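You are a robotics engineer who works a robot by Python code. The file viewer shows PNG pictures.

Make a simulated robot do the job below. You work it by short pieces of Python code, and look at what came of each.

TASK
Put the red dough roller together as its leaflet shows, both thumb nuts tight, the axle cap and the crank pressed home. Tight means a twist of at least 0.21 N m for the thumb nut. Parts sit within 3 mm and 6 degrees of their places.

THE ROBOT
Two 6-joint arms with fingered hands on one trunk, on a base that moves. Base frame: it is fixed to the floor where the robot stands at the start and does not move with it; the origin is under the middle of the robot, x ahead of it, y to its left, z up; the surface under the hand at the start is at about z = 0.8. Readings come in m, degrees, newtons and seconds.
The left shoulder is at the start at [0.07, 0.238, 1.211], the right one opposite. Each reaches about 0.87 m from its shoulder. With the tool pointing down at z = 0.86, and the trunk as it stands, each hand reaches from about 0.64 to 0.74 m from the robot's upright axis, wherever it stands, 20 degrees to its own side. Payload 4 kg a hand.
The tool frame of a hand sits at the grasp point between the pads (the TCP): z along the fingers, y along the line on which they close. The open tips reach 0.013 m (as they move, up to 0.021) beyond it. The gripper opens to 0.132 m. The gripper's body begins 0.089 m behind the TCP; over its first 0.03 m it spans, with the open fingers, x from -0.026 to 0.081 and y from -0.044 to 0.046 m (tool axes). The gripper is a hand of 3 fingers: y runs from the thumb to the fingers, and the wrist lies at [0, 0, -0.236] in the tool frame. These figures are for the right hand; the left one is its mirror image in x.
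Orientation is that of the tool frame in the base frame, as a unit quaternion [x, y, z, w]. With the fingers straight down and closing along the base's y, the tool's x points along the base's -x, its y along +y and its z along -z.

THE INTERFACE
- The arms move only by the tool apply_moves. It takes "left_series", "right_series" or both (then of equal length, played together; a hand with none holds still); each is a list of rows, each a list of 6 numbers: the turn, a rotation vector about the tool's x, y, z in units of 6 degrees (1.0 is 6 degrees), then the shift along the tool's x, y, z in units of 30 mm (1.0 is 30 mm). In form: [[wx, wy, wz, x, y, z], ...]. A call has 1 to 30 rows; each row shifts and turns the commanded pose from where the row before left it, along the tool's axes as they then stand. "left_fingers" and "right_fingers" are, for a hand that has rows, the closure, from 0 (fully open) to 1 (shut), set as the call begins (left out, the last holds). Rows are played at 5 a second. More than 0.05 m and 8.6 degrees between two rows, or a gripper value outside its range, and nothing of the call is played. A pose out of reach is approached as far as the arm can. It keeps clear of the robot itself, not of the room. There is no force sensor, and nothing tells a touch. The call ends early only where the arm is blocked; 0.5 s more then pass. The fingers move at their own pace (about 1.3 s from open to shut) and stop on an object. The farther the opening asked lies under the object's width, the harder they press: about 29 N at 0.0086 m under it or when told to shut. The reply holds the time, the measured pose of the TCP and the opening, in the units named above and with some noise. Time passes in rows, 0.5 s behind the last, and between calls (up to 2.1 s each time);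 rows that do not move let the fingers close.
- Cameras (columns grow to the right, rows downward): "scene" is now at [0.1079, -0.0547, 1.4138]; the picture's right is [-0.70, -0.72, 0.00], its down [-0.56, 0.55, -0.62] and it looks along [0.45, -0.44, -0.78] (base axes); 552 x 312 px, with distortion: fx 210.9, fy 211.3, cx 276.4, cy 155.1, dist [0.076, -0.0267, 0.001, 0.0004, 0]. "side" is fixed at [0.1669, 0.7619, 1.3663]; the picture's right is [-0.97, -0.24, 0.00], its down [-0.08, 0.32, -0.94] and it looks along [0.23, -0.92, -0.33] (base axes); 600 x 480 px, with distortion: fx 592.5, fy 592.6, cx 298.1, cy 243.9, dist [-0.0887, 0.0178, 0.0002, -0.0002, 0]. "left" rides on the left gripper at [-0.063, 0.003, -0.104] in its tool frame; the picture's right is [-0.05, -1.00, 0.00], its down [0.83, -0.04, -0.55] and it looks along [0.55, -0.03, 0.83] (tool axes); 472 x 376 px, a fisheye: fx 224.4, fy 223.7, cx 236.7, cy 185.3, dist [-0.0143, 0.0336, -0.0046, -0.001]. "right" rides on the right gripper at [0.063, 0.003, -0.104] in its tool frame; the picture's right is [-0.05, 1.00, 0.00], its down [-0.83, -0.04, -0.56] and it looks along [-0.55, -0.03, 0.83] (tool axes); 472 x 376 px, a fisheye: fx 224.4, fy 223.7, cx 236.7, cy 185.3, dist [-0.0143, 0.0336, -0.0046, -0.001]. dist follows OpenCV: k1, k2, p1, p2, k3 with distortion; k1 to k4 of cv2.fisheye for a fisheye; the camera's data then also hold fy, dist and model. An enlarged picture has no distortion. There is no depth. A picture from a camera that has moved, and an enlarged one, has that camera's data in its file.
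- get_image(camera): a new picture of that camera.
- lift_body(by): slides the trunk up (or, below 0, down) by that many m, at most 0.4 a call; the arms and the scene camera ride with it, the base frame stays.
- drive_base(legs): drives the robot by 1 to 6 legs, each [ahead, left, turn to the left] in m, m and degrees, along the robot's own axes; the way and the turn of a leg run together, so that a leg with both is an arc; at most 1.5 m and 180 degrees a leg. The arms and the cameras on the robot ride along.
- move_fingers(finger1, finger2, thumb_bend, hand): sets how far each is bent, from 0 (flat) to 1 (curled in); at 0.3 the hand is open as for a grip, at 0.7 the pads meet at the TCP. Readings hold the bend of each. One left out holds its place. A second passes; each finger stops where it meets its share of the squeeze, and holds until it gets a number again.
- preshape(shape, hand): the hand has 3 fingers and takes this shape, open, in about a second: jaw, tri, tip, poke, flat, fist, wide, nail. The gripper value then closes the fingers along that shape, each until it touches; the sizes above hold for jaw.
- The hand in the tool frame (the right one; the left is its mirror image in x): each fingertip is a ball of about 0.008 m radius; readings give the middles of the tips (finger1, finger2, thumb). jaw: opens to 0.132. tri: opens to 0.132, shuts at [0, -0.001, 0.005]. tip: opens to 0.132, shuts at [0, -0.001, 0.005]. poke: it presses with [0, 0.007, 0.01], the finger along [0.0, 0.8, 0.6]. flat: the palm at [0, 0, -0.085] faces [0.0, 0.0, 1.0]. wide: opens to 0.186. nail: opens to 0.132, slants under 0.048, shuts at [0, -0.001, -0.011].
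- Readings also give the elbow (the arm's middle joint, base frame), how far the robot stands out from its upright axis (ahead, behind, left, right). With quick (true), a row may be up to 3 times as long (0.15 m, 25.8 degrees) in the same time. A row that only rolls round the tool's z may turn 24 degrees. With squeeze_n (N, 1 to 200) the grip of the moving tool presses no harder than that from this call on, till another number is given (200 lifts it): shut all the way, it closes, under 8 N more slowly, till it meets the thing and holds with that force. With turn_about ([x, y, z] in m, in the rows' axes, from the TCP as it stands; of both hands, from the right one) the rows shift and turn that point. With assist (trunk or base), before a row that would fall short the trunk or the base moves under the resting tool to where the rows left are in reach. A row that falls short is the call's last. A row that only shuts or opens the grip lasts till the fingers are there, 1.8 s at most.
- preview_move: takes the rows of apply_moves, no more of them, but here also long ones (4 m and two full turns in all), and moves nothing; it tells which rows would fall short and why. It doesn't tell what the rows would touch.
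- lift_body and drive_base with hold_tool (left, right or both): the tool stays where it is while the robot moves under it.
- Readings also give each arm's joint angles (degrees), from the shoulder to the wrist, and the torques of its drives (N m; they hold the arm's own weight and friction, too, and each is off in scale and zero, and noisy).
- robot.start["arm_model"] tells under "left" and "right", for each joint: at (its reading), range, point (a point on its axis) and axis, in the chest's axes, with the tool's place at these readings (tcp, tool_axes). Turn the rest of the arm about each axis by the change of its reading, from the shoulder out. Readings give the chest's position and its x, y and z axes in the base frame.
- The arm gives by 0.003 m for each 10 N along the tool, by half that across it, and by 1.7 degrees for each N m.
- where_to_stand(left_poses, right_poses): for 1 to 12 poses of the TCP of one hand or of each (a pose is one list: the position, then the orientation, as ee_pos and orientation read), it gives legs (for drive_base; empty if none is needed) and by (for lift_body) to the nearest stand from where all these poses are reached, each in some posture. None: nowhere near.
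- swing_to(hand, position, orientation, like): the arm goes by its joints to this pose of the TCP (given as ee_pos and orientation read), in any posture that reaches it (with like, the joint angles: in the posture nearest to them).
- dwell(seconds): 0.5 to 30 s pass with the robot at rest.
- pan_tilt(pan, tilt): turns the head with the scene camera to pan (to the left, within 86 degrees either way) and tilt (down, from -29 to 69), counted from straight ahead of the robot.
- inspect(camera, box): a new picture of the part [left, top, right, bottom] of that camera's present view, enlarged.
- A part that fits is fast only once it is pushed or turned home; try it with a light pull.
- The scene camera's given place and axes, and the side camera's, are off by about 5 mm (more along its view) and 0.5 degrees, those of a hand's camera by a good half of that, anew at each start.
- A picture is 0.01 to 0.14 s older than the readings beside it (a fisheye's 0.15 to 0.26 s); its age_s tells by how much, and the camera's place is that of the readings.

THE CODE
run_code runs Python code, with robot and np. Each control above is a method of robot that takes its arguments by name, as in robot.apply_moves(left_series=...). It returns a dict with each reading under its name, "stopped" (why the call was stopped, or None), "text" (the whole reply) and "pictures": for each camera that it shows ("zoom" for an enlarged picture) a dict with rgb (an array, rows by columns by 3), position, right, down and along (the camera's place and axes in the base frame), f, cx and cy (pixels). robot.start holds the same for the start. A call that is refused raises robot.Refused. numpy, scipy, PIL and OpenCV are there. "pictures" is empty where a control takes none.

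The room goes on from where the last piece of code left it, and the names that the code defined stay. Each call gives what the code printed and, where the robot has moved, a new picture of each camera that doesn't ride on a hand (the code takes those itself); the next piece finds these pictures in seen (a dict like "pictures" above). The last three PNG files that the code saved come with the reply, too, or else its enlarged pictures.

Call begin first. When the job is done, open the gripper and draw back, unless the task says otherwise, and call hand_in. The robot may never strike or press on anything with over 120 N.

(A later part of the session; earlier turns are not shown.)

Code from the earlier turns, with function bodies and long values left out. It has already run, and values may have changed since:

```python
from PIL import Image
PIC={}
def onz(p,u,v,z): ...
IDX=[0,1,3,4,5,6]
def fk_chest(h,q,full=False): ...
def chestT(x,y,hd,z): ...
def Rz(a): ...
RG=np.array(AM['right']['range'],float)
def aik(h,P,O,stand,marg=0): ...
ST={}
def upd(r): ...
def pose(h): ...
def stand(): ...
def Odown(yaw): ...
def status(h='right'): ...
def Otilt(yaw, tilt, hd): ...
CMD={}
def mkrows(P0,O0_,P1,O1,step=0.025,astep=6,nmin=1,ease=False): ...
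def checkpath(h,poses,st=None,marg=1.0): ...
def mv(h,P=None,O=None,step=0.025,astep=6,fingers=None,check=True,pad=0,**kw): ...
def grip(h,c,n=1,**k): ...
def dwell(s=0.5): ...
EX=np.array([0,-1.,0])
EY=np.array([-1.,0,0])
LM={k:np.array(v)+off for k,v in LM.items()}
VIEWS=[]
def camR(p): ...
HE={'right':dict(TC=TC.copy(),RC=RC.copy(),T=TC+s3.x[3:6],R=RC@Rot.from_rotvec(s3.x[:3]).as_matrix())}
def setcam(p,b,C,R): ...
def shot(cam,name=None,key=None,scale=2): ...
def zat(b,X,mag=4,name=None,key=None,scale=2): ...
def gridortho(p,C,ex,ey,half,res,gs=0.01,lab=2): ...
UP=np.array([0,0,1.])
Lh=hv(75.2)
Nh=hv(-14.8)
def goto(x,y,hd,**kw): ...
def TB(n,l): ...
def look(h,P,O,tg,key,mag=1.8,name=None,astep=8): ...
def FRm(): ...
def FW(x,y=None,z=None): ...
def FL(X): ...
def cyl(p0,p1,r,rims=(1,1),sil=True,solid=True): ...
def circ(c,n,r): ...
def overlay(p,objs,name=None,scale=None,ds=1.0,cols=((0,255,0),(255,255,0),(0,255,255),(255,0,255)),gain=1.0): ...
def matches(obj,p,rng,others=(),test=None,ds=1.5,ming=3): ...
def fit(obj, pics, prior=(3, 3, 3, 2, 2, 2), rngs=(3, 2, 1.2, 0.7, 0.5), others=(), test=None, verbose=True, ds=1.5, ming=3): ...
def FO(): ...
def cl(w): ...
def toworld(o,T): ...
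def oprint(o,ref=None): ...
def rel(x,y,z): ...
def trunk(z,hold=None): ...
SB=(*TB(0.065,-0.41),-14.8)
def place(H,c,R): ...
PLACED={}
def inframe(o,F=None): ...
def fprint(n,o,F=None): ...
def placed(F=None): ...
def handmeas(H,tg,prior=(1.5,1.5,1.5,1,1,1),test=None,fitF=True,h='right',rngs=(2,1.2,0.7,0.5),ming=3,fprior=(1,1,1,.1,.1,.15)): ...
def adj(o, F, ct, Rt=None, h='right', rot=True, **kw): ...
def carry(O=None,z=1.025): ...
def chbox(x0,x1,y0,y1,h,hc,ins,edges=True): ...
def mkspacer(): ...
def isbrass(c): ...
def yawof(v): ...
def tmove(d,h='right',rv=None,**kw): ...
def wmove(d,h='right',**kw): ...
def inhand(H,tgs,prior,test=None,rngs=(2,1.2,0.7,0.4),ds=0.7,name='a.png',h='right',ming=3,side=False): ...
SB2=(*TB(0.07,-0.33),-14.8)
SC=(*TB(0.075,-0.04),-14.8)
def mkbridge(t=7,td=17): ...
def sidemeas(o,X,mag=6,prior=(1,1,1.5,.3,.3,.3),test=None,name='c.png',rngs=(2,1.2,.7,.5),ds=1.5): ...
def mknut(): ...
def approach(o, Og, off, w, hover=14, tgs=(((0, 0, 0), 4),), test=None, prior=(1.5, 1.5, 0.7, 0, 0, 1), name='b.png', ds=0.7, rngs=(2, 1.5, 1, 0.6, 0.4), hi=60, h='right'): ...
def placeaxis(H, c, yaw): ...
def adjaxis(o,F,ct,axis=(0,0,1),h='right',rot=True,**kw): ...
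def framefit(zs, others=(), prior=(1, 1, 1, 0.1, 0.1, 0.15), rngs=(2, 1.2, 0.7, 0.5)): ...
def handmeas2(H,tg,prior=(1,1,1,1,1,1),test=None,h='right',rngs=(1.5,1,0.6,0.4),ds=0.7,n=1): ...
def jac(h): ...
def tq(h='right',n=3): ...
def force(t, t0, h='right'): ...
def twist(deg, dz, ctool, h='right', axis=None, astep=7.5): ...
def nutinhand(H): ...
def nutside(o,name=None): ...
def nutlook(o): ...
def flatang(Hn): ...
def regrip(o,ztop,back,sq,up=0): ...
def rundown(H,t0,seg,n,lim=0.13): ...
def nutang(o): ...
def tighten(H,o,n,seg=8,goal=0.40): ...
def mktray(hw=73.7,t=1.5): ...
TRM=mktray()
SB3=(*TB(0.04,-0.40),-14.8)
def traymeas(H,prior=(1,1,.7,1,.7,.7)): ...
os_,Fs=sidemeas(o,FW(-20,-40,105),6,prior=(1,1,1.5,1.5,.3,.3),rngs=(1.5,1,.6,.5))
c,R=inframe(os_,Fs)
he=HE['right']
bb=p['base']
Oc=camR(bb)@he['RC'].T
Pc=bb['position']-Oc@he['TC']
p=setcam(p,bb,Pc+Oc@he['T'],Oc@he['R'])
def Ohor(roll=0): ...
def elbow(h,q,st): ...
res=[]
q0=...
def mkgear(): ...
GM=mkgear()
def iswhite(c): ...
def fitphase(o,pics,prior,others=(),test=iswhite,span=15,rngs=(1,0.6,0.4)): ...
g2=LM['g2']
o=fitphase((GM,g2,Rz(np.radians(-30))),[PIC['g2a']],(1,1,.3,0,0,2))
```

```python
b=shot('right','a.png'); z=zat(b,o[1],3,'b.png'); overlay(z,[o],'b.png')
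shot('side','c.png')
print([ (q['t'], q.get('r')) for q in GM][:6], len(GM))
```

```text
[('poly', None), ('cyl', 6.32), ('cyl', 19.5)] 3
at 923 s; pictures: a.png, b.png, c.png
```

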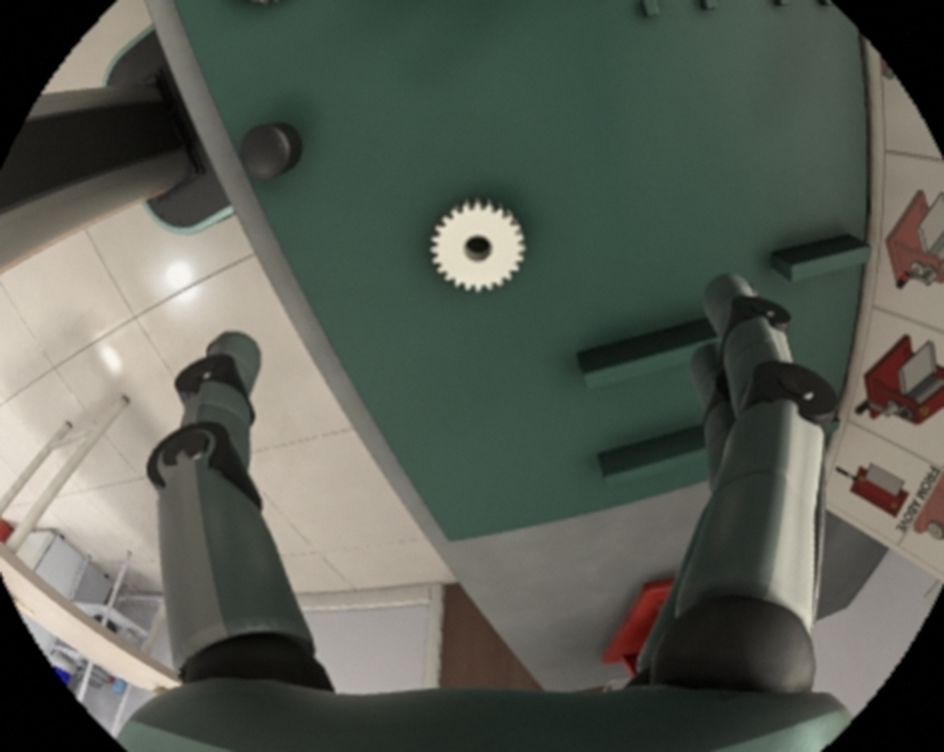

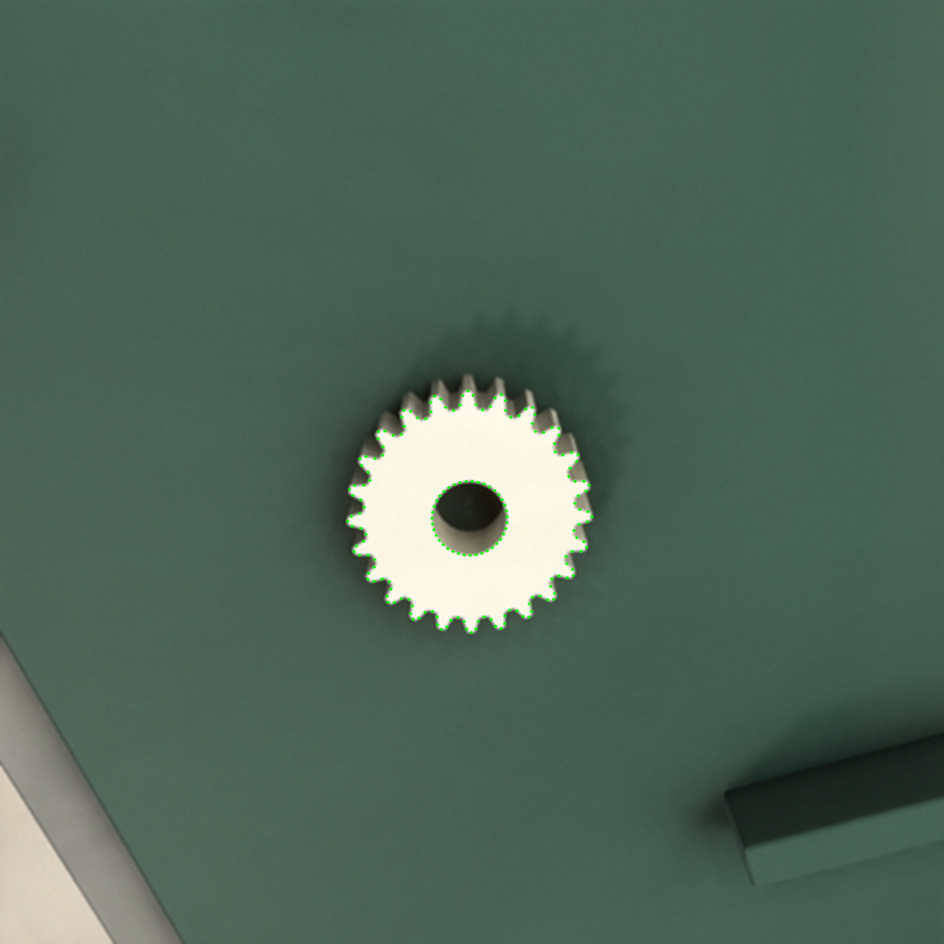

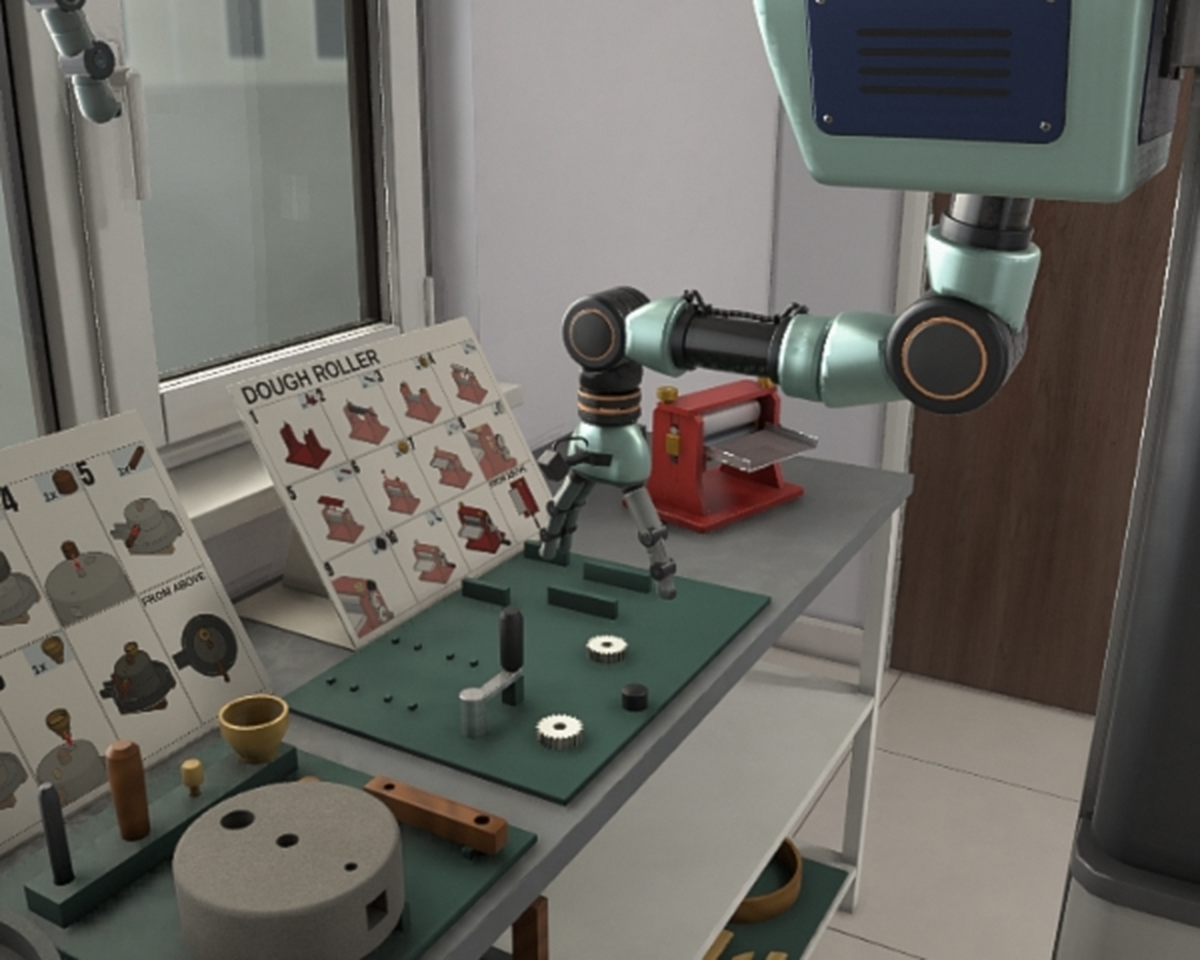

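```python
H=approach(o,Odown(yawof(o[2][:,0])),(0,1.2,1.8),0.056,test=iswhite,tgs=(((0,0,0),3),),hover=16)
r=grip('right',1.0,2,squeeze_n=15); print(r['text'][:900])
H,o1,zs,b=inhand(H,(((0,0,0),2.5),),(1.5,1.5,1,1,1,3),test=iswhite,name='a.png')
shot('right','c.png');
```

```text
fit d [ 0.4   0.07  0.44  0.    0.   -0.08] n [320] med 0.031
c [ 0.78  2.99 15.18] X [-0.0023  1.     -0.0014] Y [1.     0.0023 0.0024] Z [ 0.0024 -0.0014 -1.    ]
time: 929.0
left_ee_pos: [0.5651, 0.3224, 1.3593]
left_orientation: [0.128, 0.992, -0.001, -0.001]
left_gripper_width: 0.1317
left_shape: jaw
left_bend: [0.3, 0.3, 0.3]
left_fingertips: [[-0.0125, 0.0738, 0.0048], [0.0122, 0.0735, 0.0056], [0.0002, -0.0749, 0.004]]
left_joint angles: [-7.3, 141.0, 0.0, 118.4, -45.3, 61.4, -70.1]
left_joint torques: [7.58, 7.5, 0.1, -4.06, -0.03, 0.04, 0.01]
left_elbow: [0.3138, 0.4686, 1.7284]
right_ee_pos: [0.4171, -0.2869, 0.8221]
right_orientation: [0.874, 0.486, 0.002, -0.001]
right_gripper_width: 0.0305
right_shape: jaw
right_bend: [0.61, 0.6, 0.61]
right_fingertips: [[0.0118, 0.0235, 0.0057], [-0.0118, 0.0239, 0.0053], [-0.0005, -0.0225, 0.0043]]
right_joint angles: [4.7, 3.5, 0.0, 70.5, 3.8, -75.1, 15.8]
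right_joint torques: [7.23, 0.68, 0.23, 5.11, -0.11, -0.13, 0.02]
right_elbow: [0.1295, -0.2086, 1.1698]
right joints allow a turn about the tool
fit d [ 1.43 -0.65  0.29  0.08  0.86 -3.06] n [256] med 0.033
c [-0.66  2.63  1.51] X [-0.0557  0.9984  0.0135] Y [0.9984 0.0557 0.0014] Z [ 0.0006  0.0136 -0.9999]
at 930 s; pictures: scene, side, b.png, a.png, c.png
```

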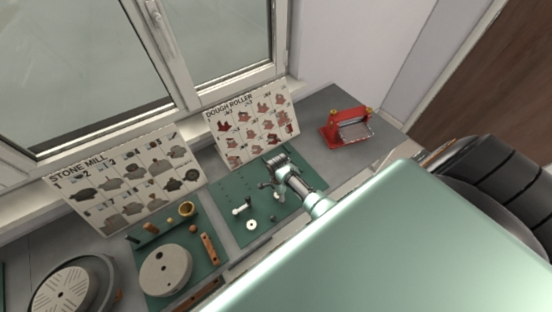

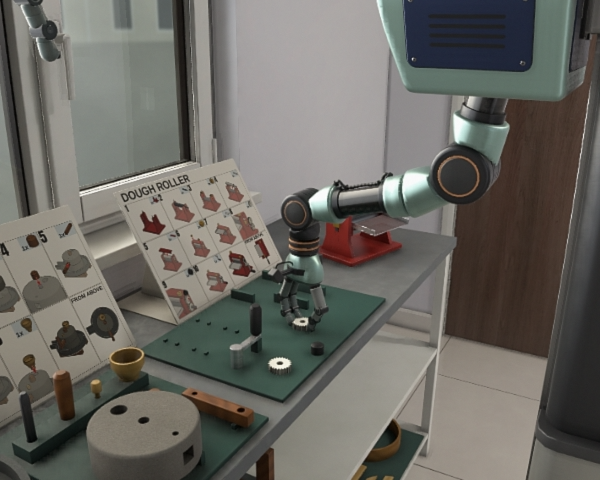

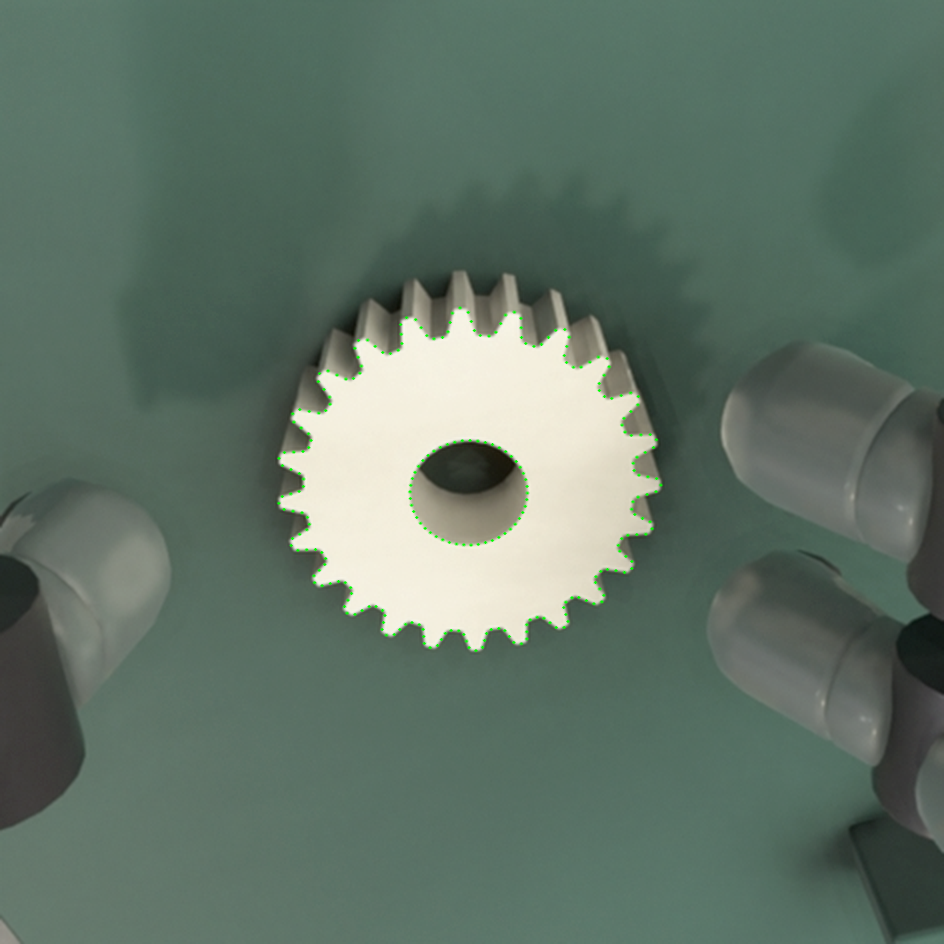

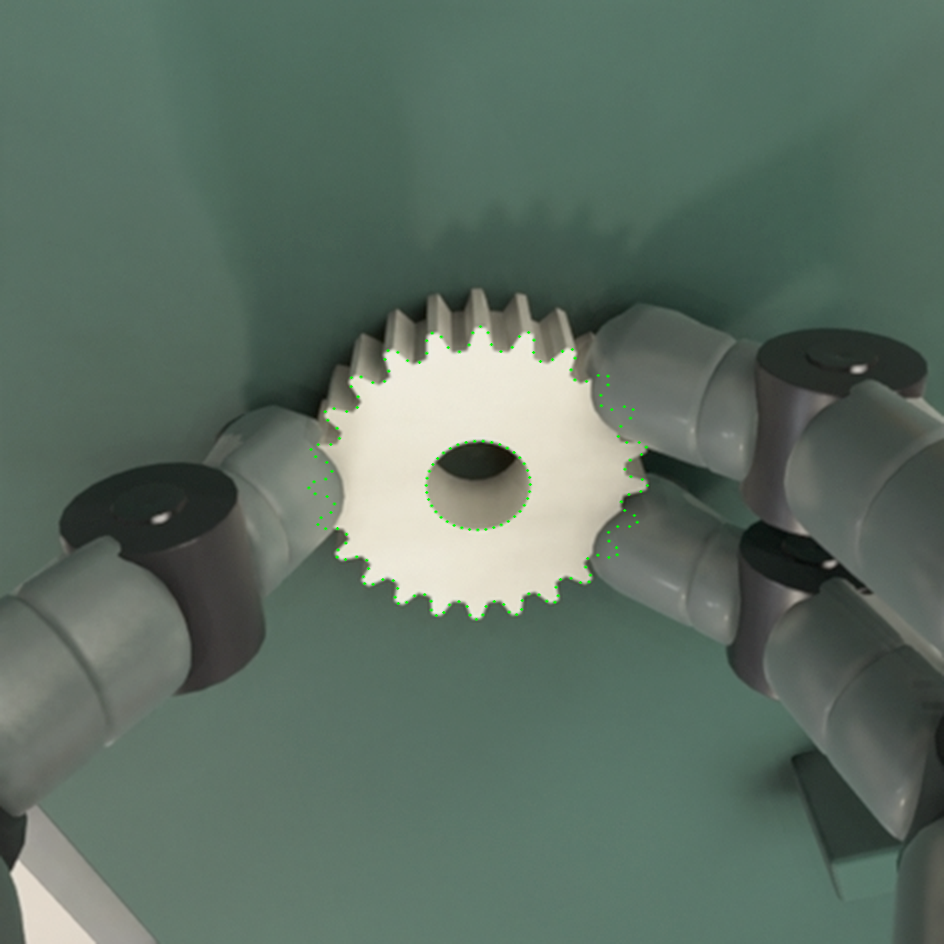

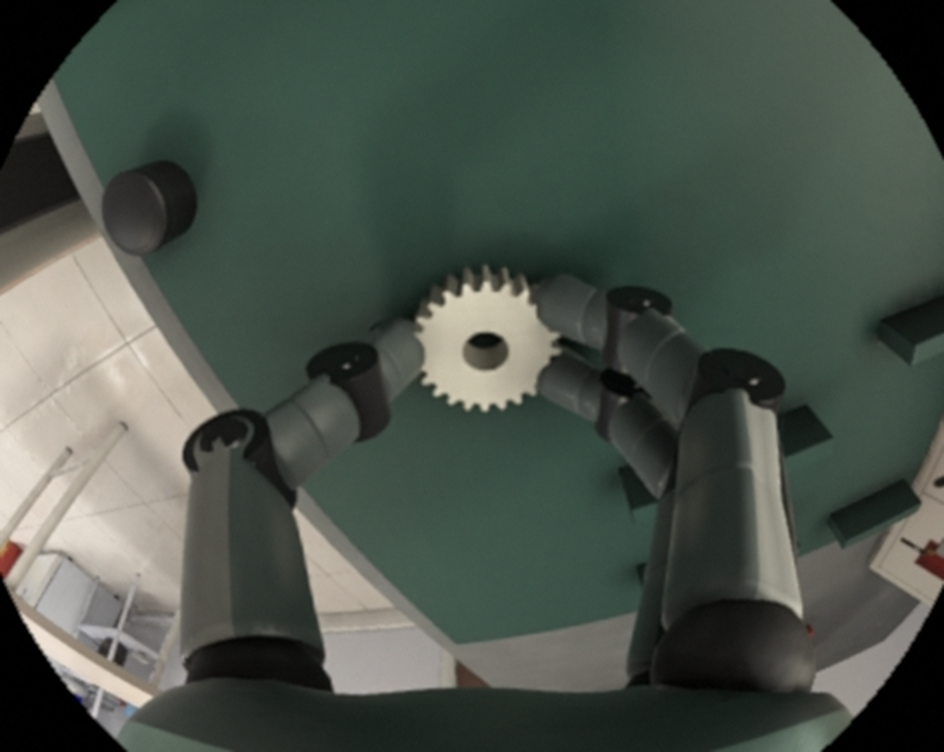

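```python
b=shot('right',key='cap0b'); Xc=onz(b,148,205,0.822); print(Xc); zat(b,Xc,4,None,'cap0')
wmove([0,0,30],step=0.008)
H,o1,zs,b=inhand(H,(((0,0,0),2.5),),(1.5,1.5,1,1,1,3),test=iswhite,name='a.png',side=True)
overlay(zs[-1],[o1],'c.png')
zat(b,Xc,4,'b.png','cap1')
print(ST['right_gripper_width'],ST['right_fingertips'])
```

```text
[ 0.3739 -0.1971  0.822 ]
fit d [-0.02  0.17  0.29  0.23  0.03 -0.05] n [255, 179] med 0.057
c [-0.49  2.63  1.22] X [-0.0566  0.9983  0.0141] Y [ 0.9984  0.0567 -0.0026] Z [-0.0034  0.014  -0.9999]
0.0305 [[0.0118, 0.0235, 0.0057], [-0.0118, 0.0239, 0.0053], [-0.0005, -0.0225, 0.0043]]
at 932 s; pictures: scene, side, a.png, c.png, b.png
```

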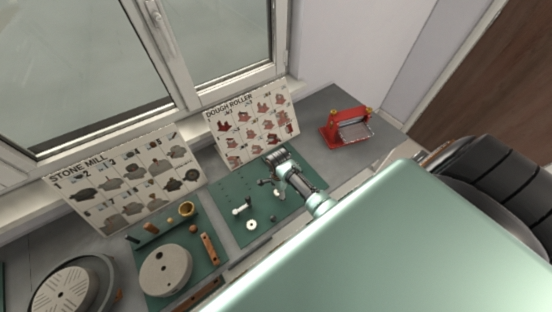

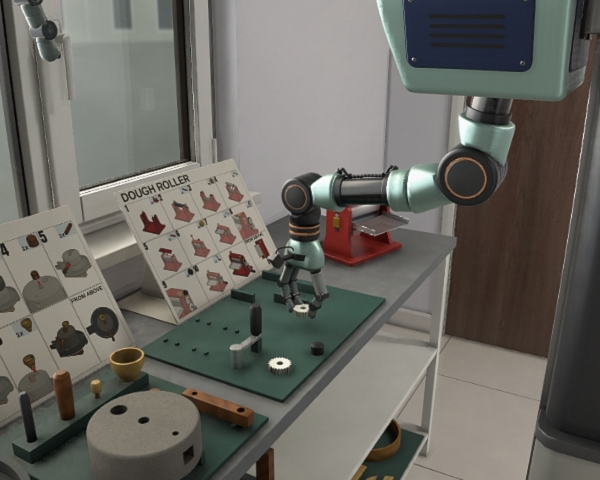

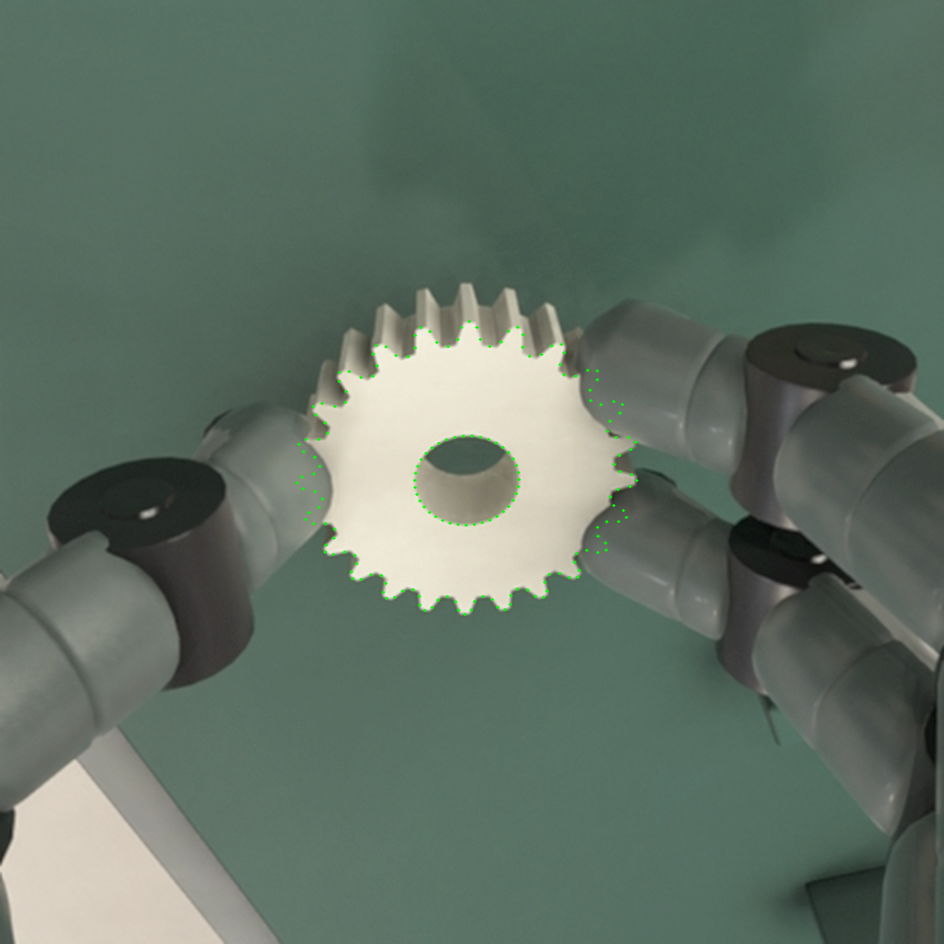

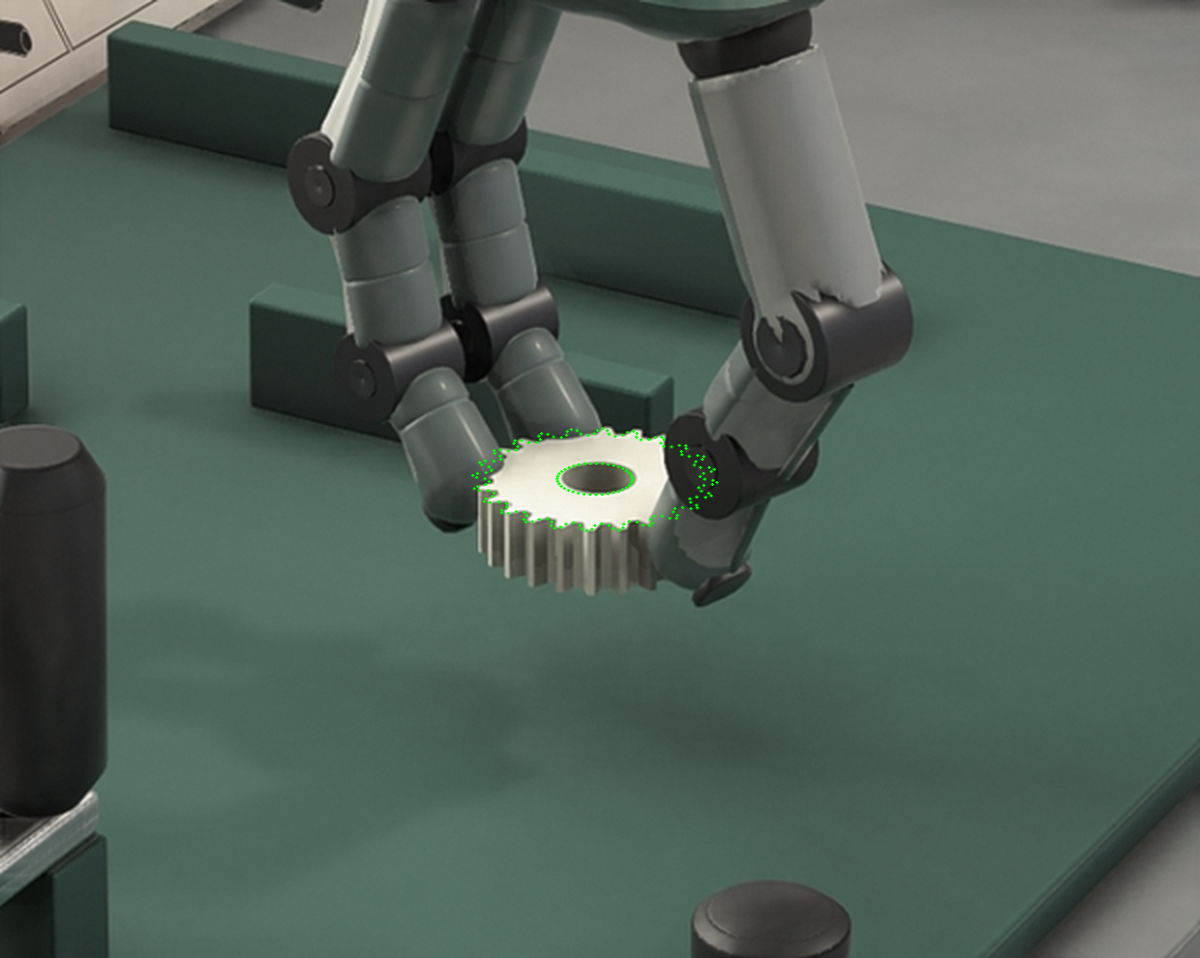

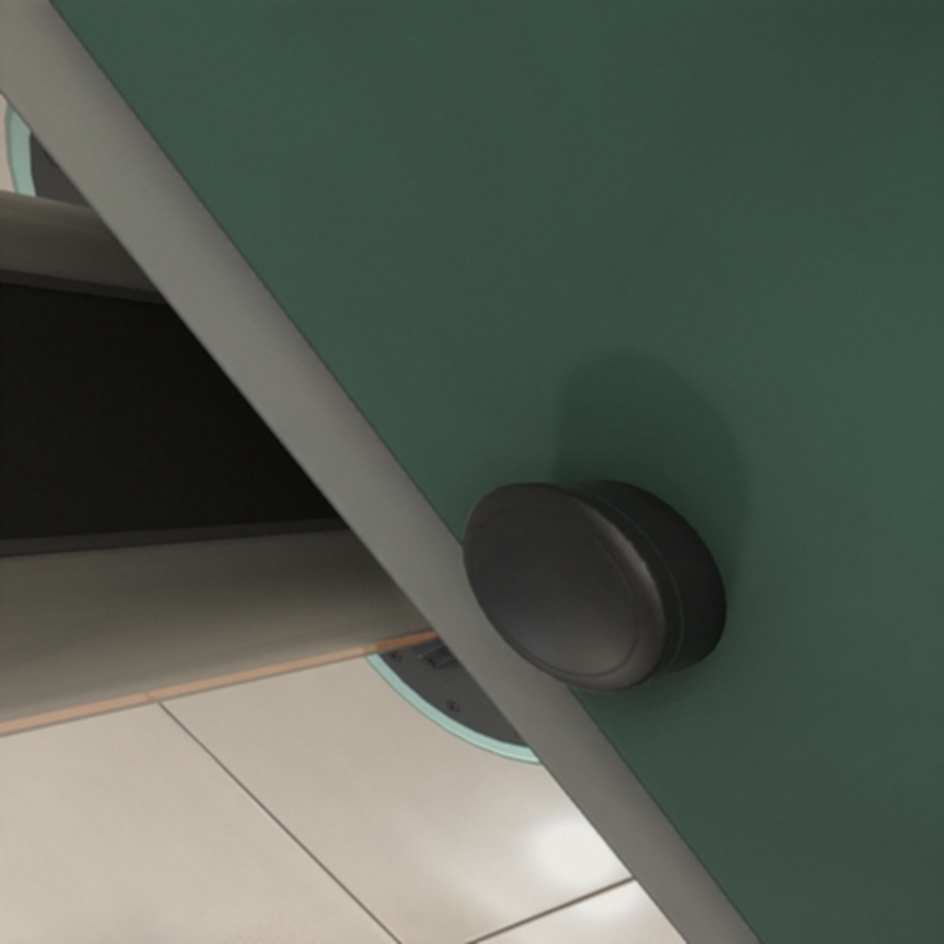

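```python
HG=H
carry(Odown(-31.6))
print(TB(-0.05,-0.8), TB(0,-0.65), SB, SB2, SB3, SC)
print({k:v for k,v in ST.items() if 'out' in k or 'stand' in k})
upd(robot.pan_tilt(pan=-84,tilt=45)); shot('scene','a.png',key='scR')
print(ST['text'][-900:])
```

```text
[-0.2527 -0.7607] [-0.166  -0.6284] (np.float64(-0.041889240494384236), np.float64(-0.4130015635936547), -14.8) (np.float64(-0.016619462916498698), np.float64(-0.33693292129497693), -14.8) (np.float64(-0.06350536763013782), np.float64(-0.3969471857592154), -14.8) (np.float64(0.06229392382790283), np.float64(-0.05783136738936266), -14.8)
{'stands out': [0.498, 0.253, 0.516, 0.318], "right joints allow a turn about the tool's z of": [150.0, -190.0]}
0.0749, 0.004]]
left_joint angles: [-7.3, 141.0, 0.0, 118.4, -45.3, 61.4, -70.1]
left_joint torques: [7.43, 7.31, 0.01, -4.14, -0.01, 0.0, 0.01]
left_elbow: [0.3138, 0.4686, 1.7284]
right_ee_pos: [0.4131, -0.2808, 1.0235]
right_orientation: [0.874, 0.486, 0.002, -0.001]
right_gripper_width: 0.0305
right_shape: jaw
right_bend: [0.61, 0.6, 0.62]
right_fingertips: [[0.0118, 0.023, 0.0049], [-0.0118, 0.0239, 0.0053], [-0.0005, -0.0225, 0.0043]]
right_joint angles: [2.4, 5.5, 0.0, 110.2, 6.1, -112.4, 19.2]
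right_joint torques: [6.75, 0.69, 0.27, 5.76, -0.1, -0.18, 0.03]
right_elbow: [0.1126, -0.2107, 1.1663]
trunk travel left (down, up): [-0.931, 0.009]
robot x, y, heading: [0.0733, 0.0777, -14.8]
stands out: [0.498, 0.253, 0.516, 0.318]
chest position: [0.0778, 0.0759, 1.4847]
chest axes: [[0.9669, -0.2551, -0.0019], [0.2551, 0.9669, -0.0005], [0.002, 0.0, 1.0]]
head pan, tilt: [-84.0, 45.0]
at 936 s; pictures: scene, side, a.png
```

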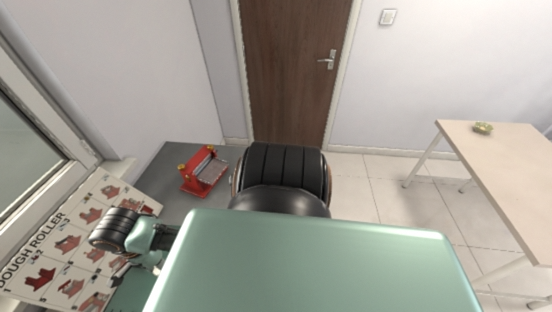

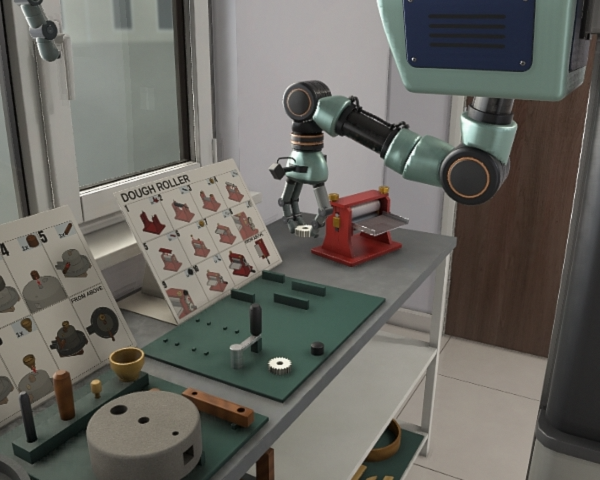

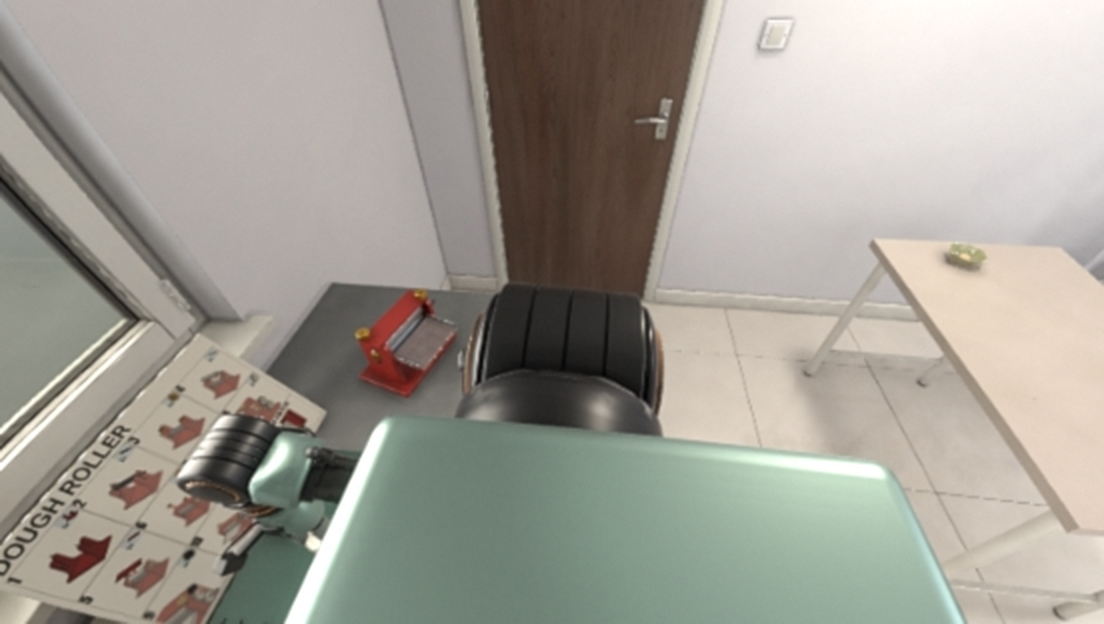

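```python
p=PIC['scR']
def NL(X): return (round(float(np.dot(X[:2],Nh[:2])),3),round(float(np.dot(X[:2],Lh[:2])),3))
for nm,u,v,z in [('wall1',660,303,0),('wall2',910,320,0),('corner',448,290,0),('leg',808,376,0),('leg2',922,384,0),('leg3',1060,612,0),('t corner',872,242,0.74),('t corner2',1070,528,0.74),('my table corner',333,284,0.8)]:
    X=onz(p,u,v,z); print(nm,X.round(2),NL(X))
print(NL(FW(141,0,85)),NL(FW(141+236,0,85)),NL(FW(0,0,0)))
st=(*TB(-0.05,-0.8),0,1.30)
for Xf,Zf in((103,85),(160,85),(200,85),(200,200),(103,124),(200,124)):
    print(Xf,Zf,[q.round(0) for q in aik('right',FW(Xf,0,Zf),Ohor(),st)])
st=(*TB(-0.05,-0.8),0,1.485)
for Xf,Zf in((200,225),(200,200),(200,260),(200,300)):
    print(Xf,Zf,[q.round(0) for q in aik('right',FW(Xf,0,Zf),Ohor(),st)])
print(RG)
```

```text
wall1 [-0.77 -1.67  0.  ] (-0.317, -1.811)
wall2 [-2.04 -1.34  0.  ] (-1.627, -1.818)
corner [ 0.44 -1.97 -0.  ] (0.931, -1.789)
leg [-1.3  -1.07  0.  ] (-0.982, -1.371)
leg2 [-1.79 -0.96  0.  ] (-1.483, -1.385)
leg3 [-1.56 -0.1   0.  ] (-1.482, -0.491)
t corner [-1.26 -1.15  0.74] (-0.921, -1.429)
t corner2 [-0.99 -0.19  0.74] (-0.907, -0.433)
my table corner [ 0.64 -1.13  0.8 ] (0.91, -0.93)
(0.532, -0.796) (0.464, -1.022) (0.573, -0.661)
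103 85 [array([ 12.,   9.,   0.,  62., 107., -64., -17.]), array([ 12.,   9.,   0.,  62., -73.,  64., 163.])]
160 85 [array([  7.,  15.,   0.,  66., 113., -66., -17.]), array([  7.,  15.,   0.,  66., -67.,  66., 163.])]
200 85 [array([  4.,  20.,   0.,  68., 118., -67., -18.]), array([  4.,  20.,   0.,  68., -62.,  67., 162.])]
200 200 [array([ -1.,  28.,   0.,  93., 118., -57.,   2.])]
103 124 [array([ 10.,  10.,   0.,  72., 104., -62.,  -9.]), array([ 10.,  10.,   0.,  72., -76.,  62., 171.])]
200 124 [array([  1.,  23.,   0.,  78., 118., -63., -11.]), array([  1.,  23.,   0.,  78., -62.,  63., 169.])]
200 225 [array([  9.,  17.,   0.,  54., 118., -72., -27.]), array([  9.,  17.,   0.,  54., -62.,  72., 153.])]
200 200 [array([ 13.,  16.,   0.,  43., 118., -75., -34.]), array([ 13.,  16.,   0.,  43., -62.,  75., 146.])]
200 260 [array([  5.,  19.,   0.,  65., 118., -68., -20.]), array([  5.,  19.,   0.,  65., -62.,  68., 160.])]
200 300 [array([  2.,  22.,   0.,  76., 118., -64., -13.]), array([  2.,  22.,   0.,  76., -62.,  64., 167.])]
[[ -66.  170.]
 [ -23.  147.]
 [   0.    0.]
 [   2.  144.]
 [-164.  164.]
 [-115.  115.]
 [-172.  172.]]
at 936 s; pictures: none, as the robot has not moved
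```

```python
SH=(*TB(-0.05,-0.8),0)
upd(robot.pan_tilt(pan=0,tilt=50))
goto(*SH); status()
print(FL(CMD['right'][0]))
mv('right',FW(230,-40,260),None,step=0.02)
mv('right',FW(210,0,260),Ohor(),step=0.02,astep=7); status()
shot('right','a.png');
```

```text
stand (-0.2434, -0.7674, 1.1, 1.4848)
right P [ 0.1765 -1.0177  1.0234] x [0.2731 0.962  0.0056] y [ 0.962  -0.2731 -0.0008] z [ 0.0008  0.0056 -1.    ] 
  q [2.3, 5.5, 0.0, 110.2, 6.1, -112.4, 19.2] w 0.0303 stand (-0.2434, -0.7674, 1.1, 1.4848)
[306.908  -55.7788 223.4   ]
Traceback (most recent call last):
  File "code94", line 5, in <module>
    mv('right',FW(230,-40,260),None,step=0.02)
    ~~^^^^^^^^^^^^^^^^^^^^^^^^^^^^^^^^^^^^^^^^
  File "code14", line 28, in mv
    if not ok: raise RuntimeError(str(info))
               ^^^^^^^^^^^^^^^^^^^^^^^^^^^^^
RuntimeError: ('unreach', 1, array([ 0.198 , -0.9948,  1.038 ]))
at 943 s; pictures: scene, side
```

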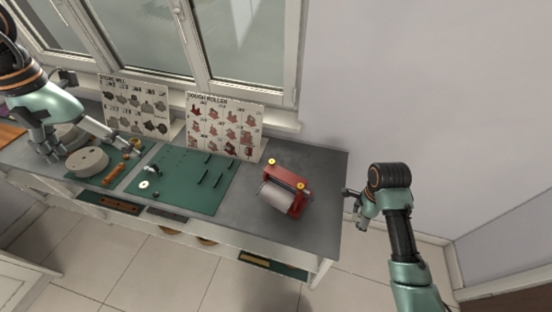

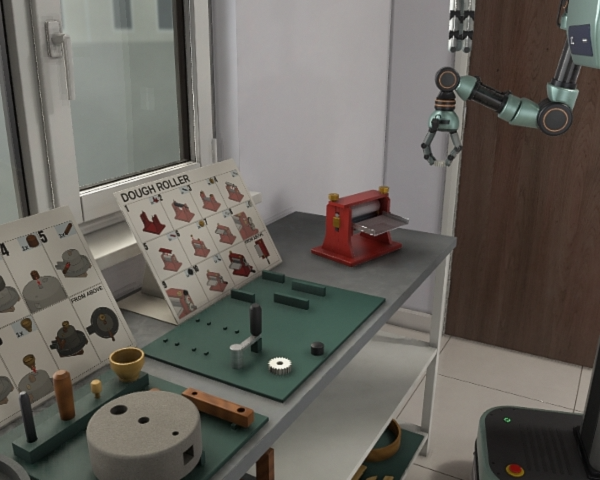

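```python
P0,O0_=CMD['right']
rows,poses=mkrows(P0,O0_,FW(220,0,235),Ohor(),0.02,7)
print(checkpath('right',poses))
for P,O in poses: print(FL(P).round(0),[q.round(0) for q in aik('right',P,O,stand())])
```

```text
(True, array([  2.2672,  20.9092,   0.    ,  61.9453, 122.2896, -69.8198, -25.5003]))
[300. -51. 224.] [array([   1.,   11.,    0.,  110.,   18., -108.,   24.]), array([   1.,   11.,    0.,  110., -162.,  108., -156.])]
[294. -47. 225.] [array([  -0.,   16.,    0.,  110.,   29., -101.,   28.]), array([  -0.,   16.,    0.,  110., -151.,  101., -152.])]
[287. -43. 226.] [array([ -2.,  21.,   0., 109.,  39., -94.,  30.]), array([  -2.,   21.,    0.,  109., -141.,   94., -150.])]
[280. -39. 227.] [array([ -3.,  25.,   0., 108.,  48., -86.,  30.]), array([  -3.,   25.,    0.,  108., -132.,   86., -150.])]
[273. -34. 228.] [array([ -5.,  28.,   0., 105.,  57., -79.,  28.]), array([  -5.,   28.,    0.,  105., -123.,   79., -152.])]
[267. -30. 229.] [array([ -6.,  30.,   0., 102.,  65., -72.,  25.]), array([  -6.,   30.,    0.,  102., -115.,   72., -155.])]
[260. -26. 230.] [array([ -7.,  31.,   0.,  99.,  74., -66.,  19.]), array([  -7.,   31.,    0.,   99., -106.,   66., -161.])]
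[253. -21. 231.] [array([ -7.,  30.,   0.,  94.,  83., -63.,  12.]), array([  -7.,   30.,    0.,   94.,  -97.,   63., -168.])]
[247. -17. 231.] [array([ -7.,  29.,   0.,  89.,  92., -61.,   5.])]
[240. -13. 232.] [array([ -5.,  28.,   0.,  84., 100., -61.,  -3.])]
[233.  -9. 233.] [array([ -4.,  26.,   0.,  78., 109., -62., -11.]), array([ -4.,  26.,   0.,  78., -71.,  62., 169.])]
[227.  -4. 234.] [array([ -1.,  23.,   0.,  70., 116., -65., -19.]), array([ -1.,  23.,   0.,  70., -64.,  65., 161.])]
[220.   0. 235.] [array([  2.,  21.,   0.,  62., 122., -70., -26.]), array([  2.,  21.,   0.,  62., -58.,  70., 154.])]
at 943 s; pictures: none, as the robot has not moved
```

```python
mv('right',FW(220,0,235),Ohor(),step=0.02,astep=7)
trunk(1.36,hold='right')
mv('right',FW(215,0,150),Ohor(),step=0.015)
trunk(1.30,hold='right'); status()
mv('right',FW(205,0,115),Ohor(),step=0.015); dwell(0.5)
b=shot('right','a.png',key='H1b'); z=zat(b,FW(100,0,100),2,None,'H1'); 
overlay(z,[FO()]+placed(),'b.png',ds=2)
shot('side','c.png');
```

```text
right P [ 0.2711 -0.968   0.9487] x [ 0.0008 -0.0044  1.    ] y [ 0.8509 -0.5253 -0.003 ] z [0.5253 0.8509 0.0033] 
  q [-5.5, 28.2, 0.0, 88.1, 123.2, -58.3, -8.6] w 0.0302 stand (-0.2434, -0.7674, 1.1, 1.2987)
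at 955 s; pictures: scene, side, a.png, b.png, c.png
```

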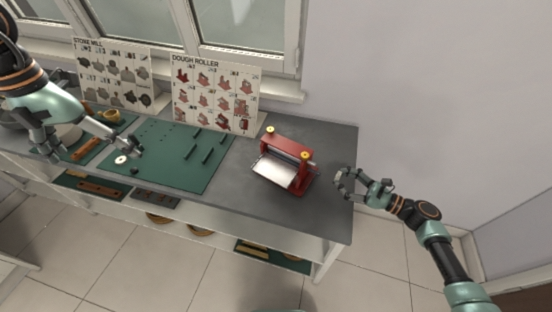

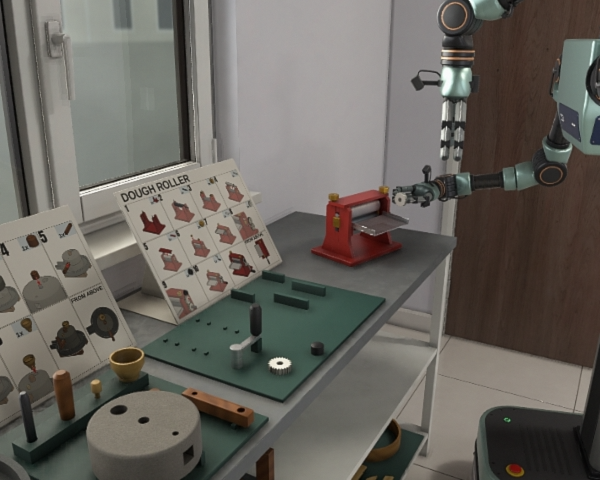

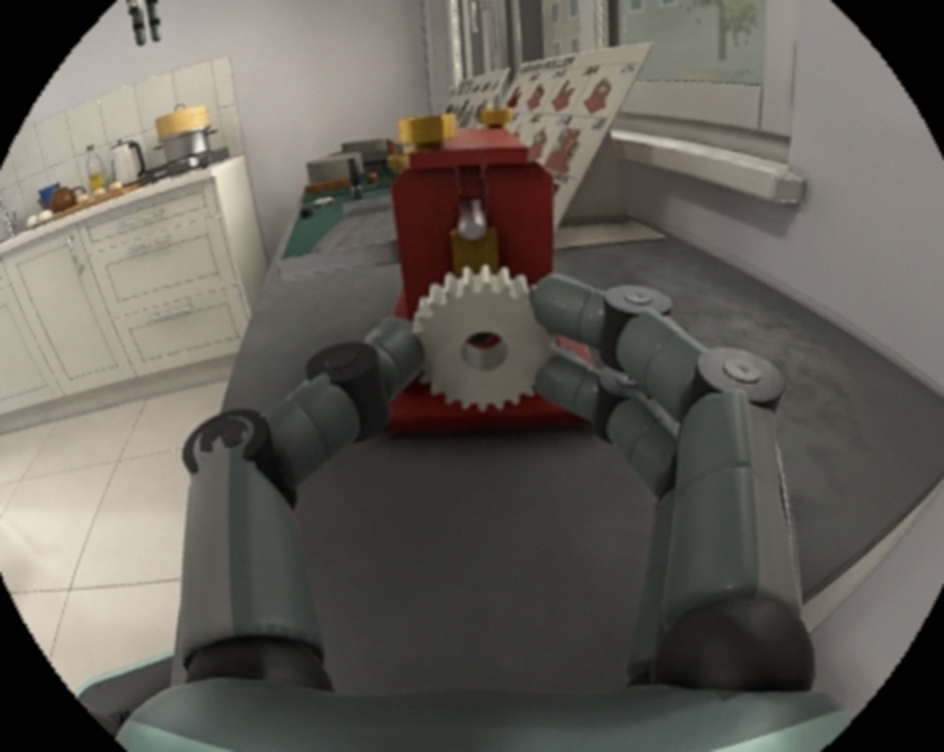

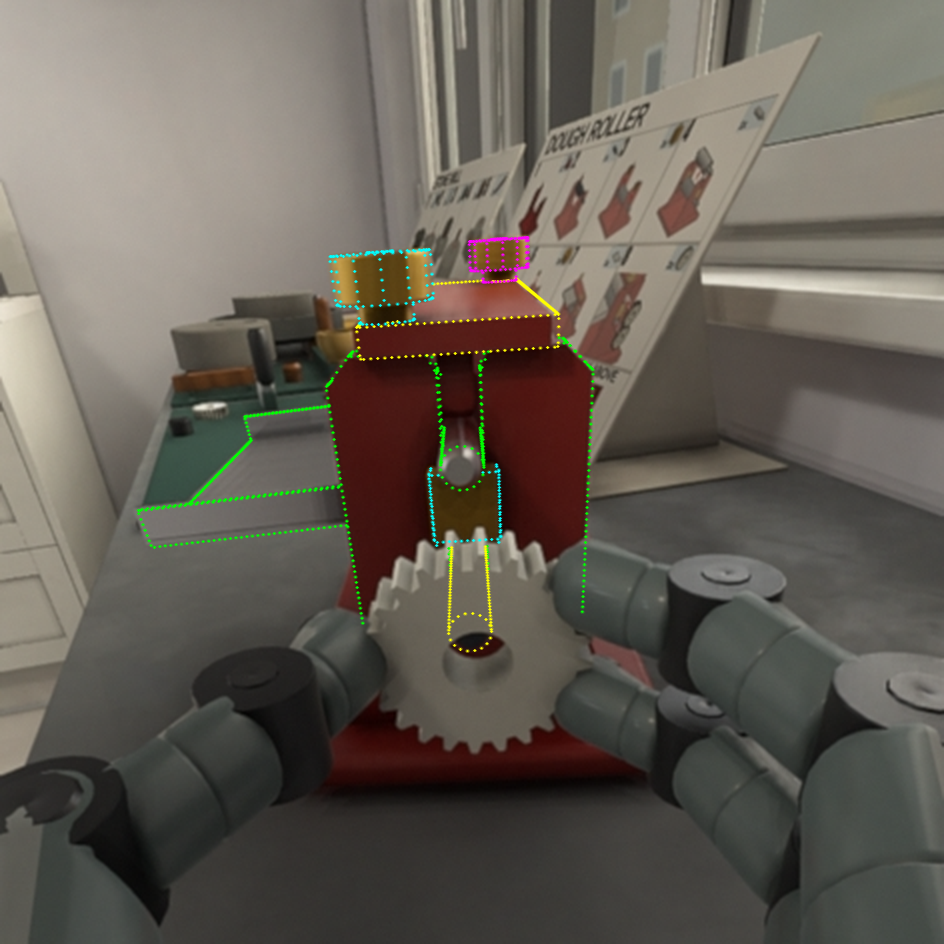

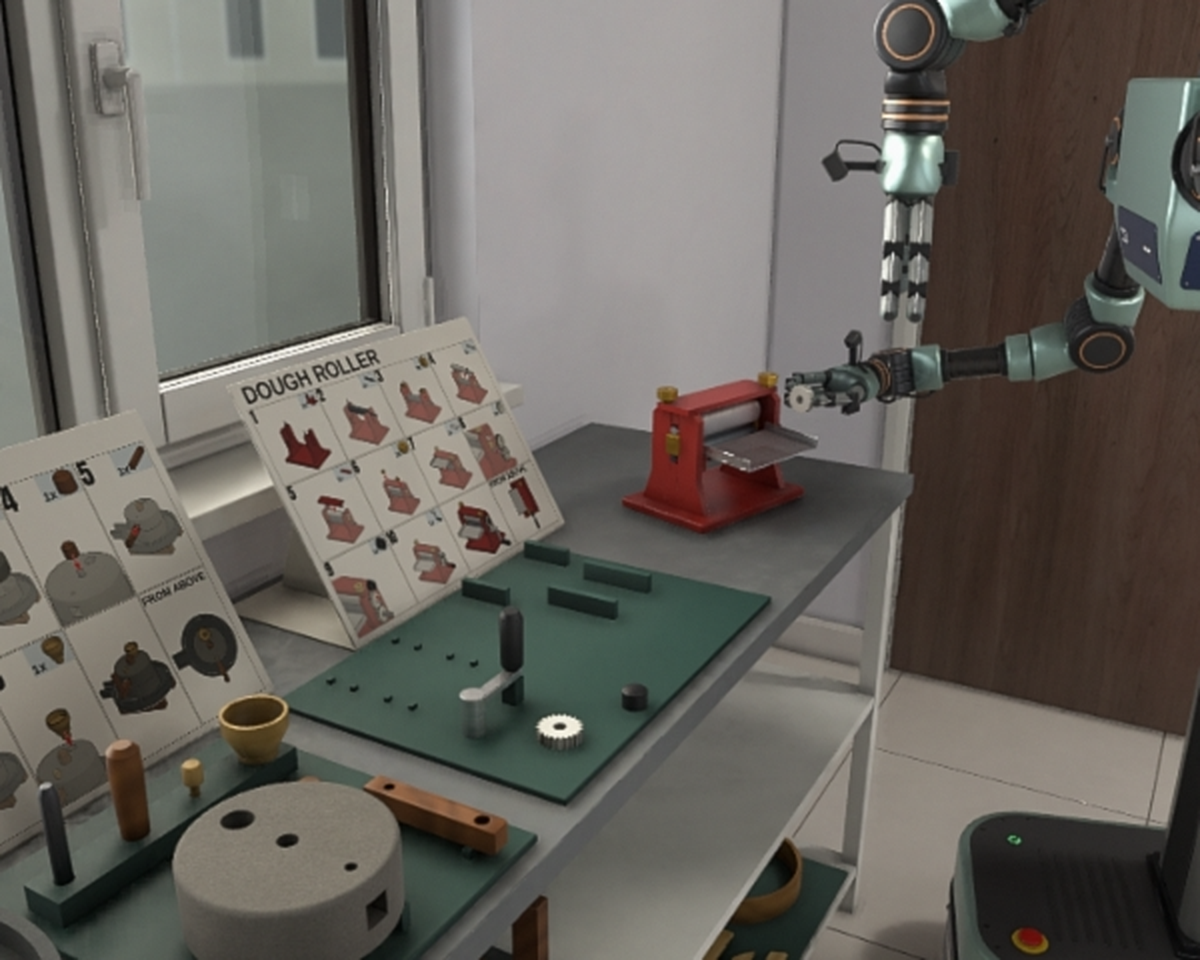

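```python
upd(robot.pan_tilt(pan=-10,tilt=45))
mv('right',FW(195,0,72),Ohor(),step=0.012); dwell(0.5)
H,o,F,zs,b=handmeas2(HG,[(toworld(HG,pose('right'))[1],2.5),(FW(90,0,110),2.2),(FW(125,0,100),5)],prior=(.5,.5,.5,.5,.5,1),test=iswhite)
oprint(H); fprint('F',F)
PIC['H2']=zs
overlay(zs[1],[F]+placed(F)+[o],'a.png',ds=2,gain=1.4)
overlay(zs[2],[F]+placed(F)+[o],'b.png',ds=2,gain=1.6)
s=shot('scene'); zat(s,FW(140,0,90),6,'c.png','scH2')
print(PLACED['dark'][1:],[(q['p0'],q['p1'],q['r']) for q in PLACED['dark'][0]])
print(PLACED['silver'][1:],[(q['p0'],q['p1'],q['r']) for q in PLACED['silver'][0]])
```

```text
fit d [-0.74  0.16 -0.23 -0.04 -0.11 -0.1 ] n [28] med 0.142
fit d [ 1.27 -0.06  0.14  0.04 -0.05  0.1 ] n [86, 306, 148] med 0.115
part in frame [192.81   1.67  72.06] X [-0.0092  0.9983 -0.0581] Z [ 1.      0.0092 -0.0011]
tool-cmd [ 0.44 -0.    0.66]
c [-0.29  1.89  1.43] X [-0.0584  0.9982  0.0122] Y [ 0.9983  0.0584 -0.0018] Z [-0.0026  0.0121 -0.9999]
F in frame [ 1.27 -0.06  0.14] X [1.     0.0017 0.0009] Z [-0.0009 -0.0006  1.    ]
(array([ 0. ,  0. , 85.1]), array([[1., 0., 0.],
       [0., 1., 0.],
       [0., 0., 1.]])) [(array([-68.6,   0. ,   0. ]), array([68.6,  0. ,  0. ]), 18), (array([-88.6,   0. ,   0. ]), array([-69.3,   0. ,   0. ]), 6), (array([69.3,  0. ,  0. ]), array([138.3,   0. ,   0. ]), 6)]
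(array([  0.,   0., 124.]), array([[1., 0., 0.],
       [0., 1., 0.],
       [0., 0., 1.]])) [(array([-68.6,   0. ,   0. ]), array([68.6,  0. ,  0. ]), 18), (array([-88.6,   0. ,   0. ]), array([-69.3,   0. ,   0. ]), 6), (array([69.3,  0. ,  0. ]), array([115.3,   0. ,   0. ]), 6)]
at 959 s; pictures: scene, side, a.png, b.png, c.png
```

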